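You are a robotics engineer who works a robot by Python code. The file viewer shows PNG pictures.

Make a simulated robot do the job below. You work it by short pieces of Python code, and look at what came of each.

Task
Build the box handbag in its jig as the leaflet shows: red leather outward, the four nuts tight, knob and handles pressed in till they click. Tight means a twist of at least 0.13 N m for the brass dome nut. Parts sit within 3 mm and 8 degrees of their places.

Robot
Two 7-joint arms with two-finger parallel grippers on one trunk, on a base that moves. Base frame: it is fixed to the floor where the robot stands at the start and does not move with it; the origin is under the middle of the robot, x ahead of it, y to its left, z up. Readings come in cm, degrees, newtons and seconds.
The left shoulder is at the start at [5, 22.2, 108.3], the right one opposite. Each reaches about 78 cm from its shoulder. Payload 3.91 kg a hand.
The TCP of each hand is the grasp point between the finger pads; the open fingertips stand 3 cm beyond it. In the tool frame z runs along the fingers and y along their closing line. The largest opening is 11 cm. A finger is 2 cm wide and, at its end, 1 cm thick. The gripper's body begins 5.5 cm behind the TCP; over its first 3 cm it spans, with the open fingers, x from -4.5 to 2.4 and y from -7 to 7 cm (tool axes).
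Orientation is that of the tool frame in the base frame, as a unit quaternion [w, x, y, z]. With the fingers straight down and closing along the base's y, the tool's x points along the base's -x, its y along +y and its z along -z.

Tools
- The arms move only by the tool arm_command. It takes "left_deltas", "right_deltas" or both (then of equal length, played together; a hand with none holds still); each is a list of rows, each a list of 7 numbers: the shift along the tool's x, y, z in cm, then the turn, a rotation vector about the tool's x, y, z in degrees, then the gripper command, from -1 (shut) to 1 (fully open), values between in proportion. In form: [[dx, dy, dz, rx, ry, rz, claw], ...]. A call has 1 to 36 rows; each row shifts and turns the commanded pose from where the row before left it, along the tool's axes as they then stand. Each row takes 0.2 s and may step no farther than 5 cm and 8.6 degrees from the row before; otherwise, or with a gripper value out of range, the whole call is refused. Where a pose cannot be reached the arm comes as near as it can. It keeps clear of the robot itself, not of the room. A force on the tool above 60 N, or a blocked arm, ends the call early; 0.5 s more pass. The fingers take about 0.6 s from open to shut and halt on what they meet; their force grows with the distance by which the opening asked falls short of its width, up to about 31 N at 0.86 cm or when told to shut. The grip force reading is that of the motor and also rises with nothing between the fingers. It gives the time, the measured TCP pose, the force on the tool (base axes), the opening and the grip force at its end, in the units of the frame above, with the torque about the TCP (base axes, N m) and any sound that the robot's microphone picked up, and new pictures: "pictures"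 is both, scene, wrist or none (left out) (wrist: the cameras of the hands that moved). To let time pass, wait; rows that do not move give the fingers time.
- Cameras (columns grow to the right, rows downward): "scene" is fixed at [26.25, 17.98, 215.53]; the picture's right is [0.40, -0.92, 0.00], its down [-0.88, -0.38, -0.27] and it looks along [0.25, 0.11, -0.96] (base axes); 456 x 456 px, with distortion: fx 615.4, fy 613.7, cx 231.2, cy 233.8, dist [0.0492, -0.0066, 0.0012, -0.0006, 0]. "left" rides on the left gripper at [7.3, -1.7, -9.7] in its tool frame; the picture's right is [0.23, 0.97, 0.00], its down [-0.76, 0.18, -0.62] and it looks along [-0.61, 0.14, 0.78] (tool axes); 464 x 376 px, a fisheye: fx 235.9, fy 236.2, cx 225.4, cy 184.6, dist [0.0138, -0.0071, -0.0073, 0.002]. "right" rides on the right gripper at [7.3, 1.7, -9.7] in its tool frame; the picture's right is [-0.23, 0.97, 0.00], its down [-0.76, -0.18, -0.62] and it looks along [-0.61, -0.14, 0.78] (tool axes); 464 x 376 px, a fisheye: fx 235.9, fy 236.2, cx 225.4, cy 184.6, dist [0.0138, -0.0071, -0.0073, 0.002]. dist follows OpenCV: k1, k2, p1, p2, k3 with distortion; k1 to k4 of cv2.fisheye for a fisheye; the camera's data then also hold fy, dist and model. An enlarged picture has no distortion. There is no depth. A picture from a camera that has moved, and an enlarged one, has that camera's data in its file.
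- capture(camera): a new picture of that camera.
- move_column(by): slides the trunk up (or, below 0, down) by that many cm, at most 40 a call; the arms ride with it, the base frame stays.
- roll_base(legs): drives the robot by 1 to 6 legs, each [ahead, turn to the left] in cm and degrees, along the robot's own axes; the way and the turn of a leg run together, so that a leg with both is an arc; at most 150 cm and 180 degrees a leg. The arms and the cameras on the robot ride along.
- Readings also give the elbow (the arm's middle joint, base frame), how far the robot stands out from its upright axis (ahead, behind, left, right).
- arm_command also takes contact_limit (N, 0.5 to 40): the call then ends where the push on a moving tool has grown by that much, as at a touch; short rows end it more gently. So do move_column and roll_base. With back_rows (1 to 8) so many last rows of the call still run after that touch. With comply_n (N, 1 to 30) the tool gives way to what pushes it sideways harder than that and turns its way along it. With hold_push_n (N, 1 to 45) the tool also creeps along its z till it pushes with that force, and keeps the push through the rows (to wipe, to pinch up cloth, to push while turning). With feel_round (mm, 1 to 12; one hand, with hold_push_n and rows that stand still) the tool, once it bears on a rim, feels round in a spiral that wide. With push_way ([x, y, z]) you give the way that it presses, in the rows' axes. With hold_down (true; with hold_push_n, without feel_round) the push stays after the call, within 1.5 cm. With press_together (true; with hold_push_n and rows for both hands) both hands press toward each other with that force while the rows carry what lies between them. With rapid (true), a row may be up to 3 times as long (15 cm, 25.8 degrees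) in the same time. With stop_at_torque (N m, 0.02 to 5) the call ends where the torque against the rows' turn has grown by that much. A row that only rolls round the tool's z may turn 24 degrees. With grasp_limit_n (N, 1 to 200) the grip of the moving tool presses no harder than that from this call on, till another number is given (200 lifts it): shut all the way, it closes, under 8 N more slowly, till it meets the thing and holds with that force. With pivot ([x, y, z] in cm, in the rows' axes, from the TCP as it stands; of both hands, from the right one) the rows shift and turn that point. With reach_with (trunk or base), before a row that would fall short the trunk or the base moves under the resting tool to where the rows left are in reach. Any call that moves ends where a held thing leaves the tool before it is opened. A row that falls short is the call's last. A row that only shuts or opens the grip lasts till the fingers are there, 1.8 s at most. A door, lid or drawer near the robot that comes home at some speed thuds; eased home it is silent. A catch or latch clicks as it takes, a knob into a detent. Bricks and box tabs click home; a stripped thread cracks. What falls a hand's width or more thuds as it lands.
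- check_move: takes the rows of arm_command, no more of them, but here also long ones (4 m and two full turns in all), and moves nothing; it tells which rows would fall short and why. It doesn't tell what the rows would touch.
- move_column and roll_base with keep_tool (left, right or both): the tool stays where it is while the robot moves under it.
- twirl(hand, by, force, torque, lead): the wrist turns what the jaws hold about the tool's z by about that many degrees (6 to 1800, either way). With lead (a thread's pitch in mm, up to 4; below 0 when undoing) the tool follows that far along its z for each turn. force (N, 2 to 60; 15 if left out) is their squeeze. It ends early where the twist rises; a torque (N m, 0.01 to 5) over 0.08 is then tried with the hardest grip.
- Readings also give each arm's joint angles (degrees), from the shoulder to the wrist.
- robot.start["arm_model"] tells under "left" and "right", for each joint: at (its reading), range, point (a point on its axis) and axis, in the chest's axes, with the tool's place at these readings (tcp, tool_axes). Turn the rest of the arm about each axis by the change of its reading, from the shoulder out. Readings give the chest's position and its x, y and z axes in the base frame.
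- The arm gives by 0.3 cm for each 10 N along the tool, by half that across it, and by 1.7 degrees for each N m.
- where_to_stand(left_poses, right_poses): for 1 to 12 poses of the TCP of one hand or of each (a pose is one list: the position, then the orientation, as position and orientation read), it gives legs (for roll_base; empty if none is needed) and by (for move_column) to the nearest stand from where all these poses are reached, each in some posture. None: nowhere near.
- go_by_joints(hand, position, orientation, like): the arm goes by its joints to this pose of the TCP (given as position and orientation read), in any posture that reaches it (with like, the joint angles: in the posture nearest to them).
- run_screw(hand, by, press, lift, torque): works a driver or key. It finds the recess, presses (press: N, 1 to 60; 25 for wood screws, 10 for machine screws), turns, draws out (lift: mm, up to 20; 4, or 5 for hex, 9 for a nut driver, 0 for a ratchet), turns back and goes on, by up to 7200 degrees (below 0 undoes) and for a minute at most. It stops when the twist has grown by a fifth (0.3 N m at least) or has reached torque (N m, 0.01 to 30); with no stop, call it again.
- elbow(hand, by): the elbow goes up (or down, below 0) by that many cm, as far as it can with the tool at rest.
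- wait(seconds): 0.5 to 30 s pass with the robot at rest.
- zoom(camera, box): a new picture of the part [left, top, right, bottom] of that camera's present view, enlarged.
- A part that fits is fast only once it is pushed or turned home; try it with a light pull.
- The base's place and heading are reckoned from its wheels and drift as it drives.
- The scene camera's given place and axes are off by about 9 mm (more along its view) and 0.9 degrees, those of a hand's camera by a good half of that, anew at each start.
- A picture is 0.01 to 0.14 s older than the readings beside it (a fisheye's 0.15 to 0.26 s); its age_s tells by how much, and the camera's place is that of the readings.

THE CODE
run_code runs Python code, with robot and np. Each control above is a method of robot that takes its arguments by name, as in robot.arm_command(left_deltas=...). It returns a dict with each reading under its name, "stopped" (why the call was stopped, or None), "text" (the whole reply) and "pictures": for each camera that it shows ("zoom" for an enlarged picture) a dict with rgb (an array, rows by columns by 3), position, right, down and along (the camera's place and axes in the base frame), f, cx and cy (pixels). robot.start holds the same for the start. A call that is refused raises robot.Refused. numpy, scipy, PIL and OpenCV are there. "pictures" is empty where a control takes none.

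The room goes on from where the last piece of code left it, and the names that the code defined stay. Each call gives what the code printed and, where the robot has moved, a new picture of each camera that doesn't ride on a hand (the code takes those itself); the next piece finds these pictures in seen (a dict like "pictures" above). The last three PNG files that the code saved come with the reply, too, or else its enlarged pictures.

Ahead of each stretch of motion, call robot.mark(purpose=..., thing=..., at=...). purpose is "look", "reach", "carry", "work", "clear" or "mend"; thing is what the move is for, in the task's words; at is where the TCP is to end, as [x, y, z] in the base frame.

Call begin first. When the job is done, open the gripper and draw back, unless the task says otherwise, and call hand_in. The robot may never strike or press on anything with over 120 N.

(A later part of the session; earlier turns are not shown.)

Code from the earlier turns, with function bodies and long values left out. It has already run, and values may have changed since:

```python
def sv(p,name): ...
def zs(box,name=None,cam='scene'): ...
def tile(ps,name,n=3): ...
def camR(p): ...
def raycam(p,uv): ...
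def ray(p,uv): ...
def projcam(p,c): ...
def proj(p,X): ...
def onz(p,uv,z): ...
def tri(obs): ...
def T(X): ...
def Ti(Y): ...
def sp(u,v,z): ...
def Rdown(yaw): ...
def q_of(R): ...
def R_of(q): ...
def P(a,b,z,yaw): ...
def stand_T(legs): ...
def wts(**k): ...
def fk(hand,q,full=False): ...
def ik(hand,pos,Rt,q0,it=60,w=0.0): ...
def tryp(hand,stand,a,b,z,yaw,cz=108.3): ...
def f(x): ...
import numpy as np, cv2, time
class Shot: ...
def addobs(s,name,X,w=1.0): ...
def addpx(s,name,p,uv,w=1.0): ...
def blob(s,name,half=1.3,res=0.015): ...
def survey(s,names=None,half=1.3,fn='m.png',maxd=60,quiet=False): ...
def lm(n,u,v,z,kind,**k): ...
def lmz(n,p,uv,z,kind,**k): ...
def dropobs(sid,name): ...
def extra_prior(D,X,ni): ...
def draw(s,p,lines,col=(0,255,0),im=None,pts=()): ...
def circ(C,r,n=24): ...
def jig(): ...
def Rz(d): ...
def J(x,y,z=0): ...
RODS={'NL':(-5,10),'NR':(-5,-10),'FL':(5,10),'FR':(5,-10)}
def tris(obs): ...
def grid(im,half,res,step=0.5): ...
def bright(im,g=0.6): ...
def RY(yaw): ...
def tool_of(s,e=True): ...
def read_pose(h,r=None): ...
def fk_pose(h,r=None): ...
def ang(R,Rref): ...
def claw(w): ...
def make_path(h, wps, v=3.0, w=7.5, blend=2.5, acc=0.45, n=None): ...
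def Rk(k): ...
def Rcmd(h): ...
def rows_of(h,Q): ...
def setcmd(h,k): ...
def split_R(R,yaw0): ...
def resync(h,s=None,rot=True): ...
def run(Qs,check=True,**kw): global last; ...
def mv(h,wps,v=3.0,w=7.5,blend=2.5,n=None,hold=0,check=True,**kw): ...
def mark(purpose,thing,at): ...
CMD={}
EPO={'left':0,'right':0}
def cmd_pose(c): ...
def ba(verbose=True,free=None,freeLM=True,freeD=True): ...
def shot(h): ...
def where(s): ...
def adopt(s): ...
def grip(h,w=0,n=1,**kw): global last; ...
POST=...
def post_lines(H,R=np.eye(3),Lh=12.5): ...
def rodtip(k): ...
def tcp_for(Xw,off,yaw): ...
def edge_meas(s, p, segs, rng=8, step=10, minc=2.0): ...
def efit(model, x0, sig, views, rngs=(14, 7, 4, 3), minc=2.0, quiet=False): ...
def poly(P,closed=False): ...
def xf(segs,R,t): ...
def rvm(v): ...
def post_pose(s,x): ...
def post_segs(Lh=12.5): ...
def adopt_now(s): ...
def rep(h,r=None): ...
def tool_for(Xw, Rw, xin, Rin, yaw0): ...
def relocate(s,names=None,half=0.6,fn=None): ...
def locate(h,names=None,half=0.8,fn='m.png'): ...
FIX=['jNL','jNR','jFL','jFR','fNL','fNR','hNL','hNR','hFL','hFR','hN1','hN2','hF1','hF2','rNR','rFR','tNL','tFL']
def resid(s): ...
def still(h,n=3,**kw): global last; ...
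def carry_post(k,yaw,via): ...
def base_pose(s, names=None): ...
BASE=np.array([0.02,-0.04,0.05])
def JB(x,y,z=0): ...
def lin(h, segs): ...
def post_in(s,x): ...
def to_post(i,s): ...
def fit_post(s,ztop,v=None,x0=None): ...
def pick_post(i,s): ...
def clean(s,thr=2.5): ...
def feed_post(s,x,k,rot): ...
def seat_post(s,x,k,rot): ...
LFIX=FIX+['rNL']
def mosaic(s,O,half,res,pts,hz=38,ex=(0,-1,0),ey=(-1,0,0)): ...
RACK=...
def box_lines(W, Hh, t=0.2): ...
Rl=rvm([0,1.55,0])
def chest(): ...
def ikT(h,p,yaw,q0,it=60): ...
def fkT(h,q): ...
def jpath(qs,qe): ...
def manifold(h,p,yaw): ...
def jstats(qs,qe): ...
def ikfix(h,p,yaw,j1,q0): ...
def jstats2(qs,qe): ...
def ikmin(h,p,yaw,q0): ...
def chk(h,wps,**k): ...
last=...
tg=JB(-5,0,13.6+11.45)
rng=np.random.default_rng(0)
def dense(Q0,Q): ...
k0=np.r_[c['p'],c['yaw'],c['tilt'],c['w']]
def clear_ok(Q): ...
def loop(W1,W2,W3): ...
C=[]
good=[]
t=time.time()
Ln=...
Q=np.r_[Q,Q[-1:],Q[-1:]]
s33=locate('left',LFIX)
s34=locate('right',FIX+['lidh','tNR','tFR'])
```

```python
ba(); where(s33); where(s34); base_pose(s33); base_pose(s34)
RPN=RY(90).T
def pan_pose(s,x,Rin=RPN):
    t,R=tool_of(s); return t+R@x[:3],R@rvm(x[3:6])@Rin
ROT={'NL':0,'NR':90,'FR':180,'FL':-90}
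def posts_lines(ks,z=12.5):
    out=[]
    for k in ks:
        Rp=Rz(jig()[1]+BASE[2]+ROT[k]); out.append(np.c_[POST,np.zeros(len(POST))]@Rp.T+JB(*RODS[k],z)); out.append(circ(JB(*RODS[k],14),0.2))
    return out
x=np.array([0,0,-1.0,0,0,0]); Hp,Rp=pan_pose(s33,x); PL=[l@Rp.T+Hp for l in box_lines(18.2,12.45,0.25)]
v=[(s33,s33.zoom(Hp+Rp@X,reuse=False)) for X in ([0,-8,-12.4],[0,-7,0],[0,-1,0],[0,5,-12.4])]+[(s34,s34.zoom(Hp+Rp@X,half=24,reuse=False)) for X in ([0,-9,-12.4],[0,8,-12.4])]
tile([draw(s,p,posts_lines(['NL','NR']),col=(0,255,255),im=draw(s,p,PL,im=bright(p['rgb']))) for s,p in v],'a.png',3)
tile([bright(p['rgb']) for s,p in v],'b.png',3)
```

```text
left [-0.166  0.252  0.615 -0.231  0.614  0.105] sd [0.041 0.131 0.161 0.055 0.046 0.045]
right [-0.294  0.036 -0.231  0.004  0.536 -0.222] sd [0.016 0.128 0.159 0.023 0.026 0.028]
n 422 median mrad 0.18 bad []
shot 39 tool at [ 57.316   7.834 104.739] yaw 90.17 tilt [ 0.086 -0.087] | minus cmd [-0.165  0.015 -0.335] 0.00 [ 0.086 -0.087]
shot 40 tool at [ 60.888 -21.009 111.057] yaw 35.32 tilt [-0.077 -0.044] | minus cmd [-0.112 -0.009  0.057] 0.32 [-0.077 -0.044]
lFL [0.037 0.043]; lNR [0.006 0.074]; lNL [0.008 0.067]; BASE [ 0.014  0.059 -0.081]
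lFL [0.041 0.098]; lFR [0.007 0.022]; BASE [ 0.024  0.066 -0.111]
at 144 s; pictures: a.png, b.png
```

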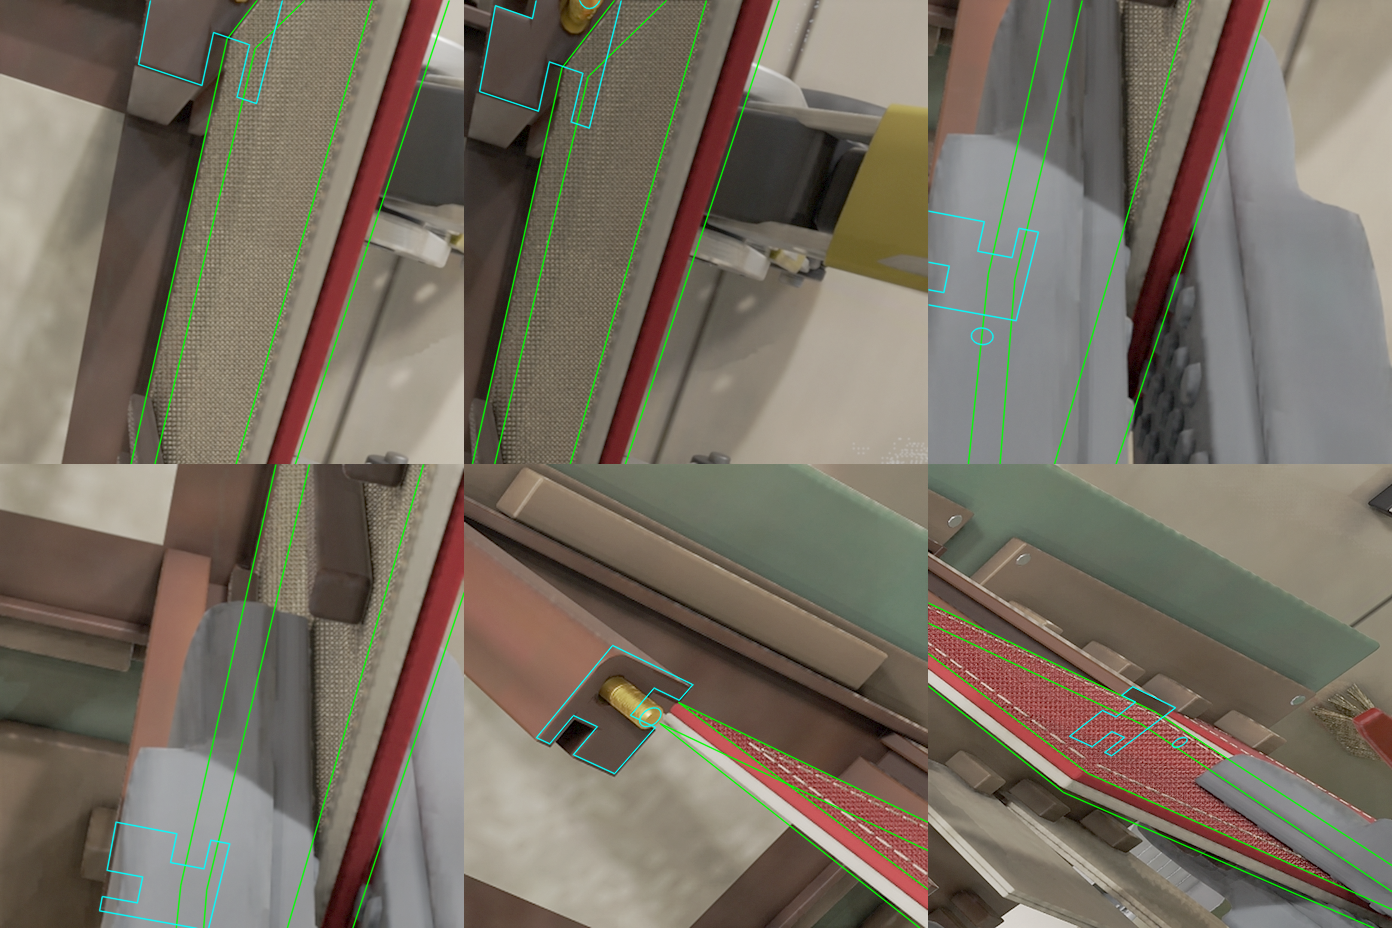

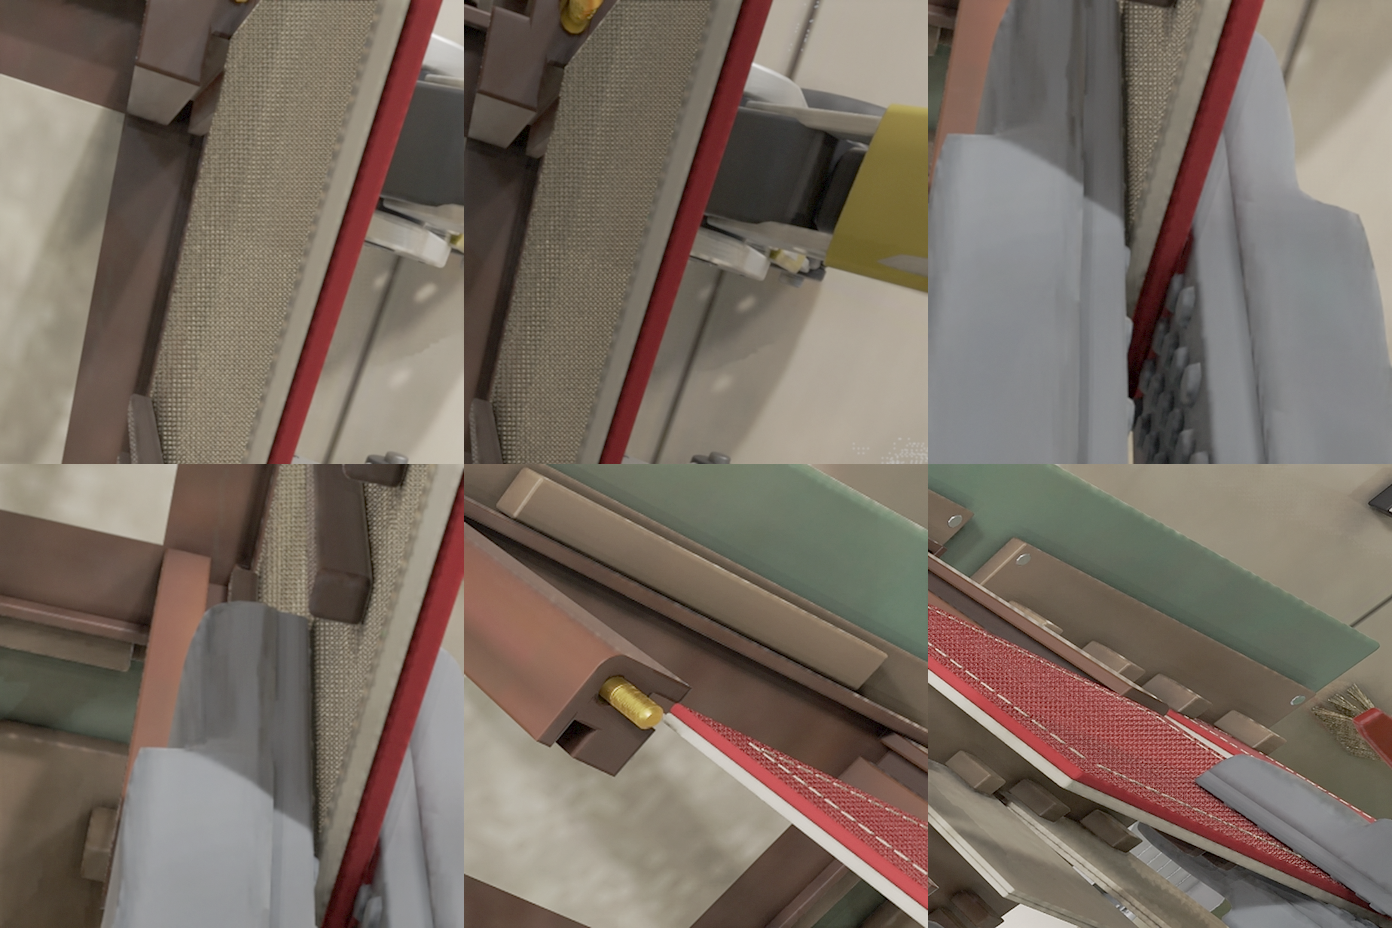

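```python
def pan_segs(W,Hh,t):
    d={}
    for nm,sx in (('r',-t),('l',t)):
        d['top'+nm]=((sx,-W/2,0),(sx,W/2,0)); d['bot'+nm]=((sx,-W/2,-Hh),(sx,W/2,-Hh))
        d['m'+nm]=((sx,-W/2,0),(sx,-W/2,-Hh)); d['p'+nm]=((sx,W/2,0),(sx,W/2,-Hh))
    d['botm']=((-t,-W/2,-Hh),(t,-W/2,-Hh)); d['topm']=((-t,-W/2,0),(t,-W/2,0))
    d['botp']=((-t,W/2,-Hh),(t,W/2,-Hh)); d['topp']=((-t,W/2,0),(t,W/2,0))
    d['topc']=((0,-W/2,0),(0,W/2,0)); d['mc']=((0,-W/2,0),(0,-W/2,-Hh)); d['pc']=((0,W/2,0),(0,W/2,-Hh))
    return d
def part(sg,t0,t1): A,B=np.array(sg[0],float),np.array(sg[1],float); return (A+t0*(B-A),A+t1*(B-A))
def model(x,k):
    Hp,Rp=pan_pose(s33,x); d=pan_segs(18.2,x[6],x[7])
    L_=[[d['topr'],d['topl'],d['topc'],part(d['botl'],0,0.27),d['ml']],[part(d['topr'],0,0.4),part(d['topl'],0,0.4),part(d['topc'],0,0.4)],[d['ml'],d['mc'],d['botr'],d['botm']],[d['ml'],d['mc'],part(d['topl'],0,0.3),part(d['topc'],0,0.3)]][k]
    return xf(L_,Rp,Hp)
vv=[v[0],v[2],v[4],v[5]]
x,ims=efit(model,[0,0,-1.0,0,0,0,12.45,0.22],[0.2,0.1,0.15,0.5,1,0.5,0.1,0.03],vv,rngs=(8,5,3,3))
Hp,Rp=pan_pose(s33,x); Bc=Hp+Rp@[0,0,-x[6]]; print(Hp,Bc,'need',JB(-5,0,12.5)-Bc,ang(Rp,Rz(jig()[1]+BASE[2])))
tile(ims,'a.png',2)
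```

```text
fit [ 0.056  0.017 -0.943  0.01  -0.224  0.005 12.421  0.213] sd [0.047 0.007 0.029 0.027 0.254 0.061 0.041 0.001] n [164, 23, 84, 63]
[ 57.298   7.777 105.682] [57.319  7.844 93.261] need [ 0.154  0.    -0.738] [ 0.31  -0.097  0.103]
at 144 s; pictures: a.png
```

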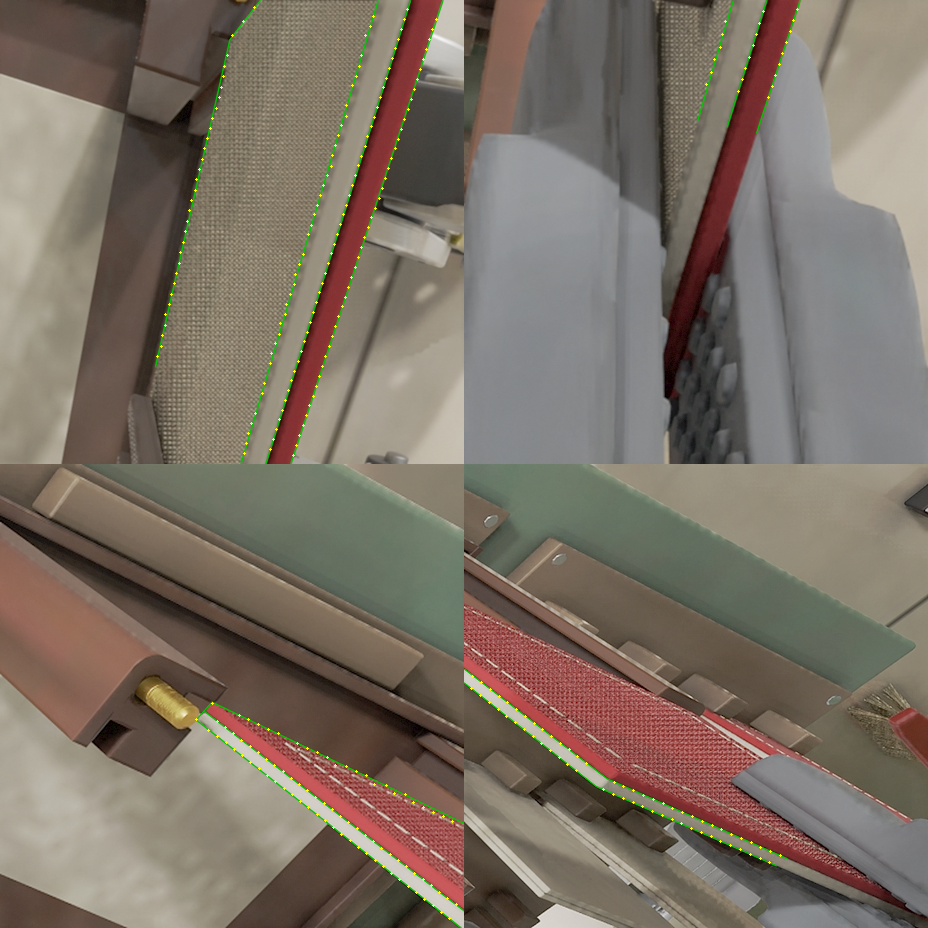

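```python
def feed_panel(s,x,Hh,C,rot,h0=12.5,Rin=RPN,lim=4,ktilt=0.3,end=True):
    # C: where the middle of the foot edge is to end; rot: panel's turn in the world
    Ri=rvm(x[3:6])@Rin; Bi=x[:3]+Ri@[0,0,-Hh]; adopt_now(s); Rw=Rz(jig()[1]+BASE[2]+rot); up=np.array([0,0,1.])
    pt,y,tl=tool_for(C,Rw,Bi,Ri,CMD['left']['yaw']); tl=tl+ktilt*(CMD['left']['tilt']-tl); pt=C-rvm(tl)@RY(y)@Bi
    mark('carry',THING,pt)
    Q=lin('left',[(pt+(h0+0.3)*up,y,None,tl,0.2),(pt+(h0-0.9)*up,None,None,None,0.25)])
    run({'left':Q},contact_limit=lim)
    if last['stopped']: EPO['left']+=1; print('height left',read_pose('left')[0][2]-pt[2]); return False
    Q=lin('left',[(pt+1.0*up,None,None,None,0.5),(pt-0.5*up,None,None,None,0.25)])
    run({'left':Q},contact_limit=7); EPO['left']+=1; print('height left',read_pose('left')[0][2]-pt[2]); return True
THING='long side panel'
xP=x.copy()
ok=feed_panel(s33,xP,xP[6],JB(-5,0,0),0)
```

```text
L t=145.5 p [ 57.5    8.11 103.25] yaw 90.2 tilt [ 0.1 -0.2] F [ 0.  -0.4 -1.5] M [-0.01 -0.05  0.03] w 0.38 gf 31.2 q [131  17 -99 116 -53  78   1] []
L t=151.7 p [57.4   8.08 91.49] yaw 90.2 tilt [ 0.1 -0.1] F [-0.2 -3.8 -0.6] M [-0.03 -0.01  0.04] w 0.38 gf 31.2 q [ 122   12 -112  122  -70   62    9] ["stopped in row 28 (left hand): the force on the tool changed by as much as was asked; the commanded pose now lies on the row's line, as far along as t"]
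height left -0.011283843458798515
at 152 s; pictures: scene
```

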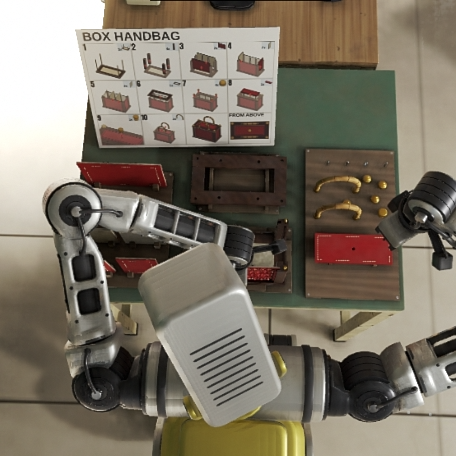

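```python
def resync_z(h):
    # after a stop on a vertical line: only the height of the commanded pose is unknown
    CMD[h]['p'][2]=read_pose(h)[0][2]
resync_z('left'); p0=CMD['left']['p'].copy()
mark('clear','long side panel',p0+[0,0,8]); grip('left',2.4)
G=np.array([79.36,34.02,90.5]); yj=jig()[1]
mark('reach','long side panel',G+[0,0,6])
mv('left',[(p0+[0,0,9.5],None,None,(0,0,0)),(G+[-2,-3,9],270+yj,3.2),(G+[0.15,0,6],)],v=3.4,w=8.2,blend=4,hold=2)
s35=locate('left',LFIX); clean(s35); s36=locate('right',FIX+['lidh','tNR','tFR']); clean(s36); base_pose(s36)
Hp=np.array([79.68,34.02,91.5]); ims=[]
for X in ([79.7,41,91.5],[79.7,26,91.5]):
    p=s35.zoom(X,reuse=False); ims.append(draw(s35,p,[l@Rl.T+Hp for l in box_lines(18.2,12.45,0.215)],im=bright(p['rgb'])))
ims.append(s35.p['rgb'])
Rw=Rz(yj+BASE[2])
for X in (JB(-5,-9,12),JB(-5,9,12)):
    p=s36.zoom(X,half=22,reuse=False); ims.append(draw(s36,p,[l@Rw.T+JB(-5,0,12.42) for l in box_lines(18.2,12.42,0.215)]+posts_lines(['NL','NR']),im=bright(p['rgb'])))
tile(ims,'a.png',3)
```

```text
L t=152.3 p [57.51  8.2  91.46] yaw 90.3 tilt [-0.1 -0.1] F [ 0.4 -1.   0.2] M [ 0.01 -0.   -0.02] w 2.37 gf 0.0 q [ 122   12 -113  123  -70   62    9] []
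L t=158.2 p [79.74 34.48 96.75] yaw 270.2 tilt [-0.  -0.2] F [ 0.2 -0.8  0.5] M [ 0.02  0.   -0.02] w 3.21 gf 0.1 q [ 121   42 -124   84  -66   81  123] []
n 5 res [0.2 0.3 0.4 0.4 5.9]
shot 41 tool at [79.708 34.404 96.7  ] yaw 270.09 tilt [-0.062 -0.094] | minus cmd [0.198 0.384 0.2  ] -0.09 [-0.062 -0.094]
n 10 res [0.2 0.2 0.2 0.2 0.2 0.2 0.3 0.3 0.5 0.5]
shot 42 tool at [ 60.87  -21.024 111.065] yaw 35.30 tilt [-0.085 -0.046] | minus cmd [-0.13  -0.024  0.065] 0.30 [-0.085 -0.046]
lFL [0.033 0.07 ]; lFR [-0.001  0.03 ]; BASE [ 0.016  0.058 -0.118]
at 158 s; pictures: scene, a.png
```

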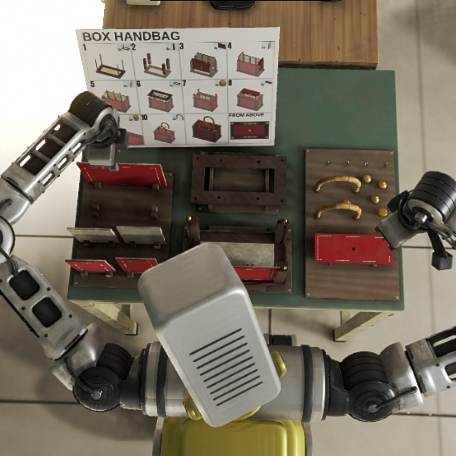

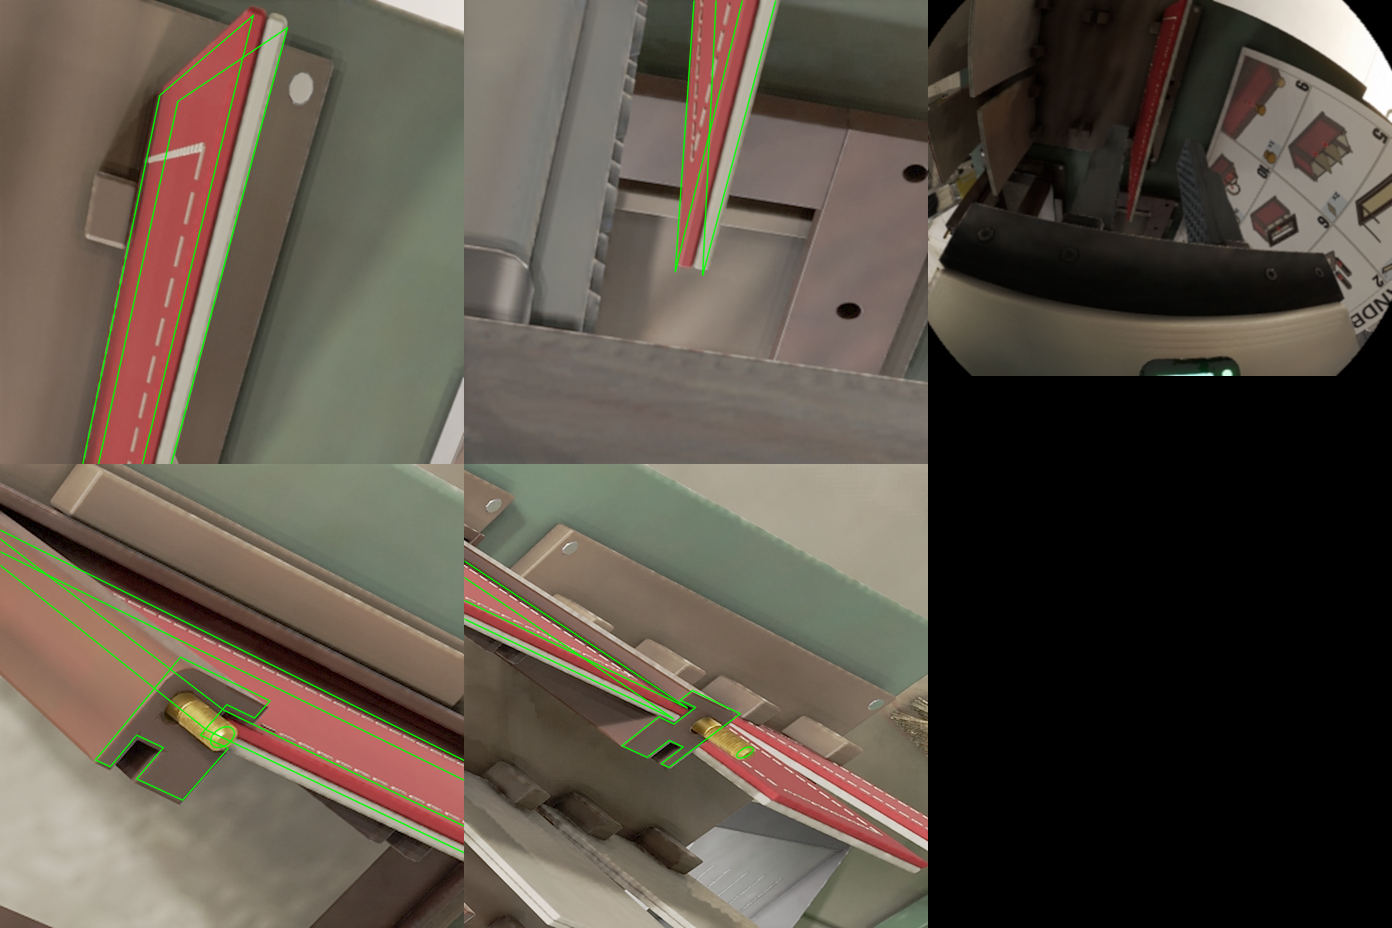

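```python
adopt_now(s35); G=np.array([79.36,34.09,90.5])
mark('reach','long side panel',G)
mv('left',[(G+[0.1,0,3.5],270+yj,3.0,(0,0,0.)),(G,None,2.2)],v=2.2,blend=1.5)
grip('left',0); assert 0.25<last['left_grip_width']<0.6
p0=CMD['left']['p'].copy(); tg=JB(5,0,13.5+11.45)
mark('carry','long side panel',tg)
mv('left',[(p0+[0,0,13],),(p0+[-2,-3,17.3],255),(np.r_[tg[:2],107.8],90+yj),(tg,)],v=3.4,w=8.2,blend=4,hold=2)
s37=locate('left',LFIX); clean(s37); s38=locate('right',FIX+['lidh','tNR','tFR']); clean(s38); base_pose(s37)
RPB=RY(270).T
x=np.array([0,0,-1.0,0,0,0]); Hp,Rp=pan_pose(s37,x,RPB); PL=[l@Rp.T+Hp for l in box_lines(18.2,12.42,0.215)]
v=[(s37,s37.zoom(Hp+Rp@X,reuse=False)) for X in ([0,8,-12.4],[0,1,0])]+[(s38,s38.zoom(Hp+Rp@X,half=24,reuse=False)) for X in ([0,9,-12.4],[0,-8,-12.4])]
tile([draw(s,p,posts_lines(['FL','FR']),col=(0,255,255),im=draw(s,p,PL,im=bright(p['rgb']))) for s,p in v]+[s37.p['rgb'],s38.p['rgb']],'a.png',3)
```

```text
L t=159.9 p [79.18 34.07 90.41] yaw 270.2 tilt [0. 0.] F [0.5 0.4 0.4] M [-0.01 -0.02 -0.01] w 2.23 gf 0.0 q [ 115   43 -126   87  -70   73  126] []
L t=160.5 p [79.19 34.07 90.42] yaw 270.2 tilt [ 0.1 -0.1] F [-0.7 -0.4  0.6] M [-0.04 -0.07  0.05] w 0.37 gf 30.6 q [ 115   43 -126   87  -70   73  126] []
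L t=166.6 p [ 67.3    7.56 104.8 ] yaw 90.2 tilt [0.2 0.1] F [ 0.6 -0.8 -1. ] M [ 0.04  0.01 -0.02] w 0.37 gf 31.0 q [114  16 -89  95 -66  95  -9] []
n 11 res [0.1 0.1 0.2 0.2 0.3 0.3 0.3 0.3 0.4 0.5 2.6]
shot 43 tool at [ 67.407   7.576 104.856] yaw 89.99 tilt [0.064 0.106] | minus cmd [-0.058 -0.27  -0.118] -0.18 [0.064 0.106]
n 11 res [0.1 0.1 0.2 0.2 0.2 0.2 0.2 0.3 0.3 0.3 0.5]
shot 44 tool at [ 60.878 -21.012 111.046] yaw 35.29 tilt [-0.077 -0.035] | minus cmd [-0.122 -0.012  0.046] 0.29 [-0.077 -0.035]
lNL [0.027 0.082]; BASE [ 0.01   0.074 -0.119]
at 167 s; pictures: scene, a.png
```

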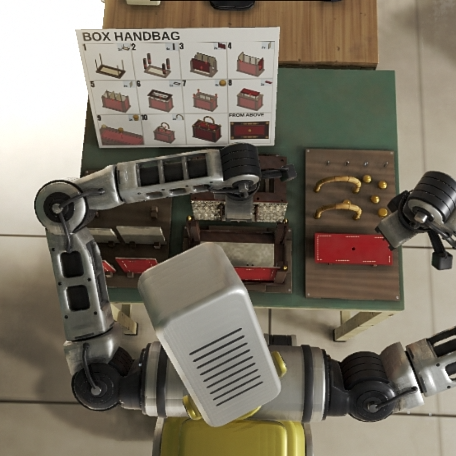

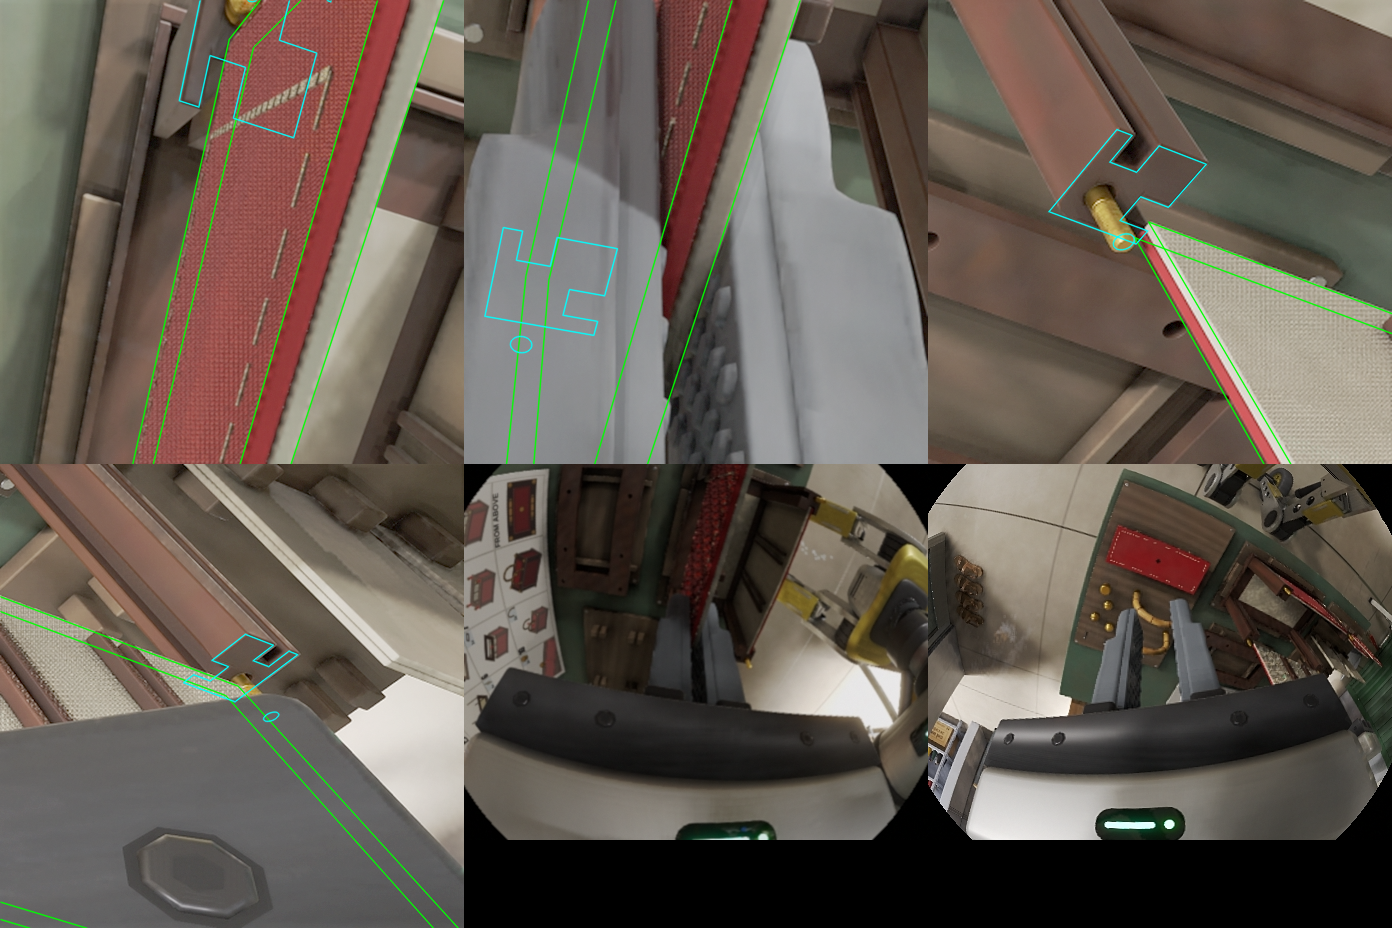

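```python
def model(x,k):
    Hp,Rp=pan_pose(s37,x,RPB); d=pan_segs(18.2,x[6],x[7])
    L_=[[d['topr'],d['topl'],d['topc'],part(d['botr'],0.73,1),d['pr']],[part(d['topr'],0.6,1),part(d['topl'],0.6,1),part(d['topc'],0.6,1)],[d['pr'],d['pc'],d['botl'],d['botp']],[part(d['botl'],0,0.25)]][k]
    return xf(L_,Rp,Hp)
x,ims=efit(model,[0,0,-1.0,0,0,0,12.42,0.215],[0.2,0.1,0.15,0.5,0.5,0.5,0.03,0.01],v,rngs=(8,5,3,3))
Hp,Rp=pan_pose(s37,x,RPB); Bc=Hp+Rp@[0,0,-x[6]]; print(Hp,Bc,'need',JB(5,0,12.5)-Bc,ang(Rp,Rz(jig()[1]+BASE[2]+180)))
def post_top_model(k,idx):
    def m(x,kk):
        Rp=Rz(jig()[1]+BASE[2]+ROT[k]+x[2]); P_=np.c_[POST,np.zeros(len(POST))]
        return xf([part((P_[i],P_[i+1]),0.1,0.9) for i in idx[kk]],Rp,JB(*RODS[k],12.5)+[x[0],x[1],x[3]])
    return m
xp,ims2=efit(post_top_model('FR',[[0,1,2,3],[1,5,6,7,8,9,10]]),[0,0,0,0],[0.1,0.1,2,0.05],[v[0],v[2]],rngs=(6,4,3))
tile(ims+ims2,'a.png',3)
```

```text
fit [-0.078  0.012 -1.004 -0.145  0.006 -0.12  12.415  0.215] sd [0.022 0.007 0.031 0.046 0.113 0.032 0.029 0.001] n [165, 31, 70, 11]
[ 67.397   7.653 105.86 ] [67.342  7.666 93.445] need [ 0.117  0.196 -0.922] [0.058 0.252 0.056]
fit [-0.058  0.011 -0.344 -0.002] sd [0.026 0.041 0.892 0.045] n [0, 16]
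at 167 s; pictures: a.png
```

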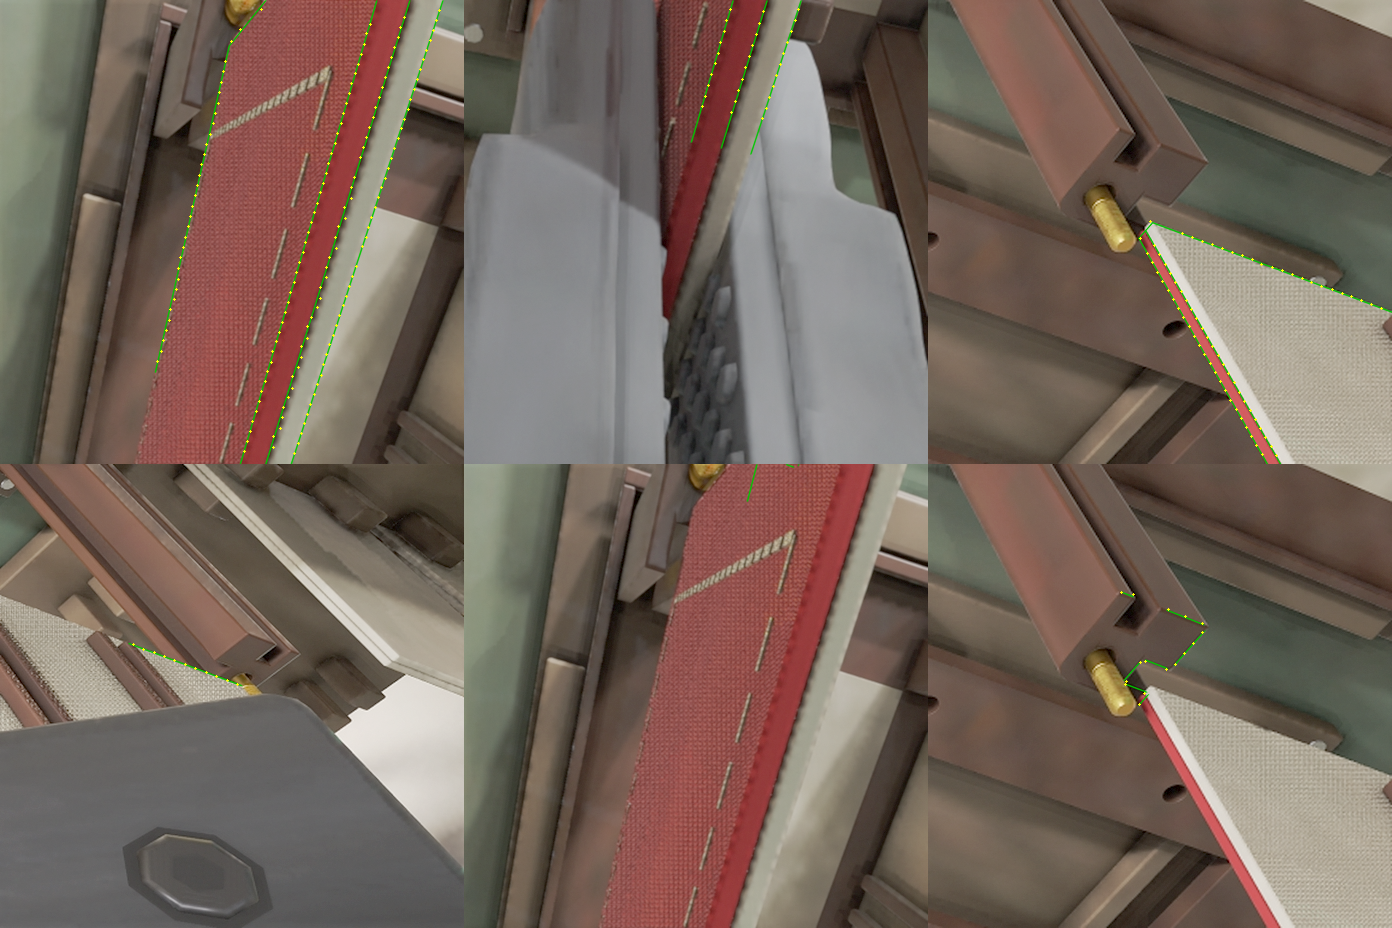

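```python
ok=feed_panel(s37,x,x[6],JB(5,0,0)+[-0.04,0.0,0],180,Rin=RPB)
```

```text
L t=168.8 p [ 67.29   7.76 102.94] yaw 90.2 tilt [ 0.2 -0.3] F [-0.2  0.1 -0.4] M [ 0.02  0.05 -0.04] w 0.37 gf 31.1 q [112  16 -90  97 -68  93  -8] []
L t=175.1 p [67.41  7.86 91.46] yaw 90.3 tilt [ 0.1 -0.5] F [-0.4 -0.2  0.2] M [ 0.01  0.04 -0.01] w 0.37 gf 31.0 q [101  17 -99 103 -81  82  -5] ["stopped in row 28 (left hand): the force on the tool changed by as much as was asked; the commanded pose now lies on the row's line, as far along as t"]
height left 0.02592649815382231
at 175 s; pictures: scene
```

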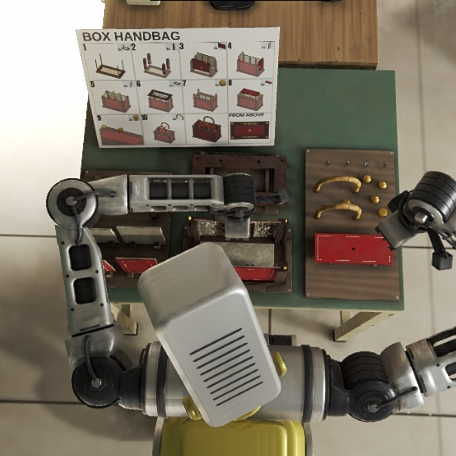

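```python
def to_panel(key,thing,yaw=90,via=None):
    resync_z('left'); p0=CMD['left']['p'].copy()
    mark('clear',THING,p0+[0,0,8]); grip('left',2.4)
    a,b,zt,W=RACK[key]; G=np.array([a-0.03,b,zt-1.0]); yj=jig()[1]
    mark('reach',thing,G+[0,0,6])
    mv('left',[(np.r_[p0[:2],100.5],None,None,(0,0,0)),(np.r_[G[:2]+[0.5,-1.5],100],yaw+yj,3.2),(G+[0,0,6],)],v=3.4,w=8.2,blend=4,hold=2)
    s=locate('left',LFIX); clean(s); return s
def show_rack(s,key,lean):
    a,b,zt,W=RACK[key]; Hh=zt-79.08; Rl=rvm([0,lean,0]); Hp=np.array([a-0.03,b,79.08])+Rl@[0,0,Hh]
    vs=[(s,s.zoom(Hp+[0,sg*(W/2-1),0],reuse=False)) for sg in (-1,1)]
    def model(x,k):
        d=pan_segs(W,Hh,0.215); return xf([d['topr'],d['topl'],d['topm'] if k==0 else d['topp']],Rz(x[3])@Rl,Hp+x[:3])
    x,ims=efit(model,[0,0,0,0],[0.15,0.15,0.05,0.3],vs,rngs=(16,8,4,3))
    tile(ims+[s.p['rgb']],'a.png',3); return x
s39=to_panel('e2','end panel'); xr=show_rack(s39,'e2',1.55)
```

```text
L t=175.6 p [67.43  7.87 91.46] yaw 90.3 tilt [ 0.1 -0.1] F [0.4 0.3 0.3] M [ 0.01 -0.01  0.02] w 2.42 gf 0.1 q [101  17 -99 103 -80  82  -5] []
L t=178.3 p [58.03 28.77 96.25] yaw 90.2 tilt [ 0.4 -0.2] F [ 0.5 -0.3 -0.3] M [-0.01  0.04  0.01] w 3.16 gf 0.1 q [107  65 -91 138 -75  94 -16] []
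n 5 res [0.1 0.2 0.3 0.6 3.5]
shot 45 tool at [58.068 28.755 96.31 ] yaw 90.00 tilt [ 0.326 -0.241] | minus cmd [-0.282 -0.025 -0.19 ] -0.18 [ 0.326 -0.241]
fit [ 0.017 -0.078  0.012  0.171] sd [0.003 0.016 0.031 0.068] n [57, 56]
at 178 s; pictures: scene, a.png
```

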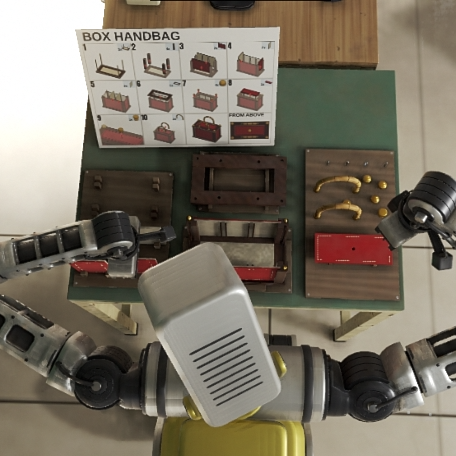

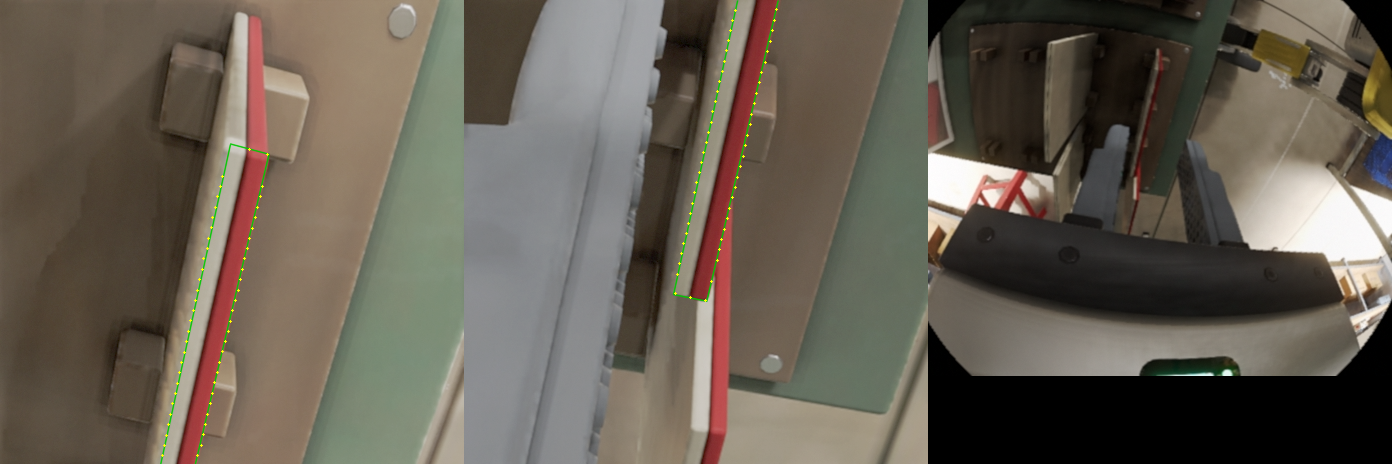

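```python
def pick_panel(s,key,xr,thing,yaw=90):
    global THING
    THING=thing; a,b,zt,W=RACK[key]; adopt_now(s); G=np.array([a-0.03+xr[0],b+xr[1],zt-1.0]); yj=jig()[1]
    mark('reach',thing,G)
    mv('left',[(G+[0,0,3.5],yaw+yj,3.0,0.3*CMD['left']['tilt']),(G,None,2.2)],v=2.2,blend=1.5)
    grip('left',0); assert 0.25<last['left_grip_width']<0.6
def carry_panel(C,yaw,Hh,h=13.5):
    p0=CMD['left']['p'].copy(); tg=C+[0,0,h+Hh-1.0]; top=95.3+Hh-1.0+0.8; yj=jig()[1]
    mark('carry',THING,tg)
    mv('left',[(np.r_[p0[:2],top-3.5],),(np.r_[p0[:2]+0.15*(tg-p0)[:2],top],CMD['left']['yaw']+0.15*(yaw-CMD['left']['yaw'])),(np.r_[tg[:2],top],yaw+yj+BASE[2]),(tg,)],v=3.2,w=8.2,blend=3,hold=2)
    sa=locate('left',LFIX+['tNR','lidh']); clean(sa); sb=locate('right',FIX+['lidh','tNR','tFR']); clean(sb); return sa,sb
pick_panel(s39,'e2',xr,'end panel')
s40,s41=carry_panel(JB(0,10,0),0,12.42); base_pose(s40)
x=np.array([0,0,-1.0,0,0,0]); Hp,Rp=pan_pose(s40,x); PL=[l@Rp.T+Hp for l in box_lines(8.2,12.42,0.215)]
v=[(s40,s40.zoom(Hp+Rp@X,reuse=False)) for X in ([0,-4.1,-11],[0,-3,0])]+[(s41,s41.zoom(Hp+Rp@X,half=24,reuse=False)) for X in ([0,0,-12.4],[0,-4,-6])]
tile([draw(s,p,posts_lines(['FL','NL']),col=(0,255,255),im=draw(s,p,PL,im=bright(p['rgb']))) for s,p in v]+[s40.p['rgb'],s41.p['rgb']],'a.png',3)
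```

```text
L t=179.8 p [58.31 28.59 90.61] yaw 90.6 tilt [-0.  -0.2] F [0.3 0.1 0.3] M [-0.03 -0.02  0.01] w 2.19 gf 0.1 q [100  65 -98 139 -87  87 -16] []
L t=180.3 p [58.29 28.59 90.61] yaw 90.6 tilt [0. 0.] F [-0.4  0.3  0.8] M [ 0.    0.03 -0.04] w 0.46 gf 30.8 q [100  65 -98 139 -86  87 -16] []
L t=184.2 p [ 62.64  17.99 105.16] yaw 0.5 tilt [-0.4 -0.3] F [-0.3 -0.1 -0.5] M [-0.02  0.02 -0.02] w 0.46 gf 30.7 q [109  37 -79 116 -66 102 -96] []
n 13 res [0.  0.  0.  0.1 0.1 0.1 0.2 0.2 0.3 0.3 0.4 0.5 2.8]
shot 46 tool at [ 62.652  17.901 105.183] yaw 0.32 tilt [-0.335 -0.177] | minus cmd [0.202 0.044 0.24 ] 0.27 [-0.433 -0.105]
n 11 res [0.1 0.2 0.2 0.2 0.2 0.3 0.3 0.3 0.3 0.4 0.7]
shot 47 tool at [ 60.872 -21.008 111.057] yaw 35.31 tilt [-0.082 -0.046] | minus cmd [-0.128 -0.008  0.057] 0.31 [-0.082 -0.046]
lFL [0.037 0.063]; lFR [0.022 0.03 ]; BASE [ 0.029  0.051 -0.062]
at 184 s; pictures: scene, a.png
```

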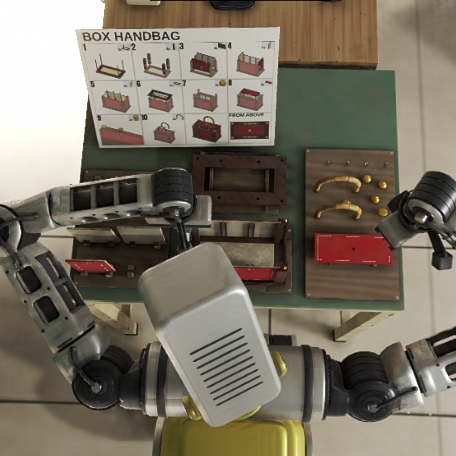

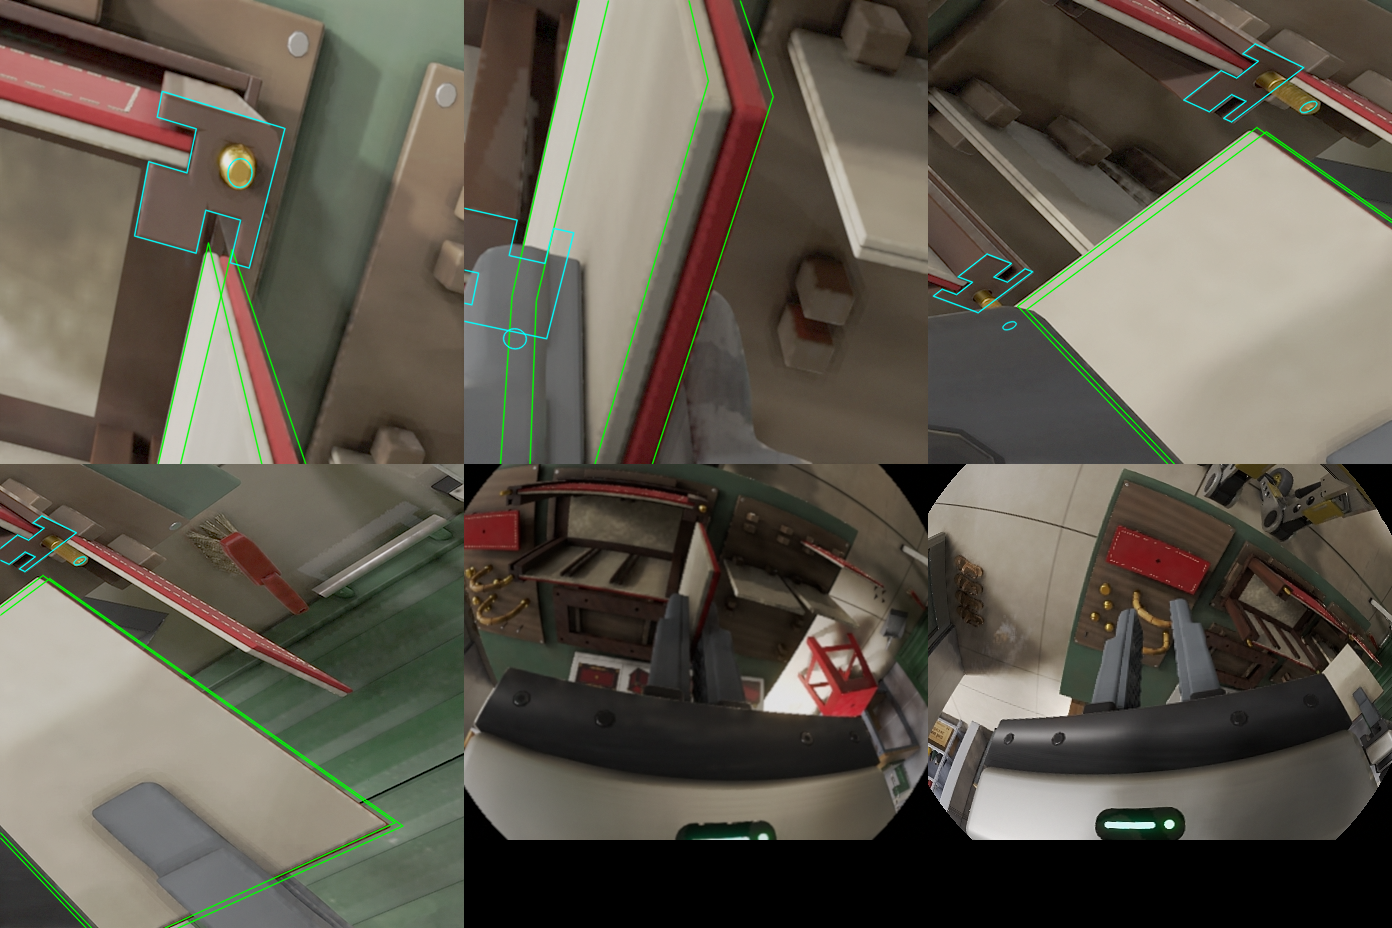

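```python
def model(x,k):
    Hp,Rp=pan_pose(s40,x); d=pan_segs(x[8],x[6],x[7])
    L_=[[d['mr'],d['mc'],d['botl'],d['botm']],[part(d['topr'],0,0.35),part(d['topl'],0,0.35),part(d['topc'],0,0.35),d['mr'],d['mc'],part(d['botl'],0,0.5)],[d['botl'],d['ml'],d['pl']],[d['botl'],d['ml'],part(d['topl'],0,0.35),d['pl']]][k]
    return xf(L_,Rp,Hp)
x,ims=efit(model,[-0.12,0,-0.92,0,0,0,12.42,0.215,8.2],[0.2,0.1,0.15,0.5,0.8,0.5,0.03,0.01,0.05],v,rngs=(8,5,3,3))
Hp,Rp=pan_pose(s40,x); Bc=Hp+Rp@[0,0,-x[6]]; print(Hp,Bc,'need',JB(0,10,12.5)-Bc,ang(Rp,Rz(jig()[1]+BASE[2]-90)))
xp,ims2=efit(post_top_model('NL',[[0,1,2,3,4,5,6,7,8,9,10,11]]),[0,0,0,0],[0.1,0.1,2,0.03],[v[0]],rngs=(6,4,3))
xp,ims3=efit(post_top_model('FL',[[0,1,2,3,4,5,6,7]]),[0,0,0,0],[0.1,0.1,2,0.03],[v[2]],rngs=(6,4,3))
tile(ims+ims2+ims3,'a.png',3)
```

```text
fit [-0.05   0.037 -0.947  0.216  0.05  -0.233 12.43   0.217  8.033] sd [0.011 0.006 0.014 0.034 0.066 0.094 0.016 0.002 0.017] n [60, 111, 57, 51]
[ 62.699  17.944 106.13 ] [62.727 17.824 93.701] need [-0.269  0.011 -1.177] [-0.552 -0.127  0.44 ]
fit [ 0.014  0.018 -0.041 -0.002] sd [0.008 0.009 0.445 0.029] n [47]
fit [0.021 0.052 0.058 0.008] sd [0.038 0.056 1.53  0.028] n [17]
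at 184 s; pictures: a.png
```

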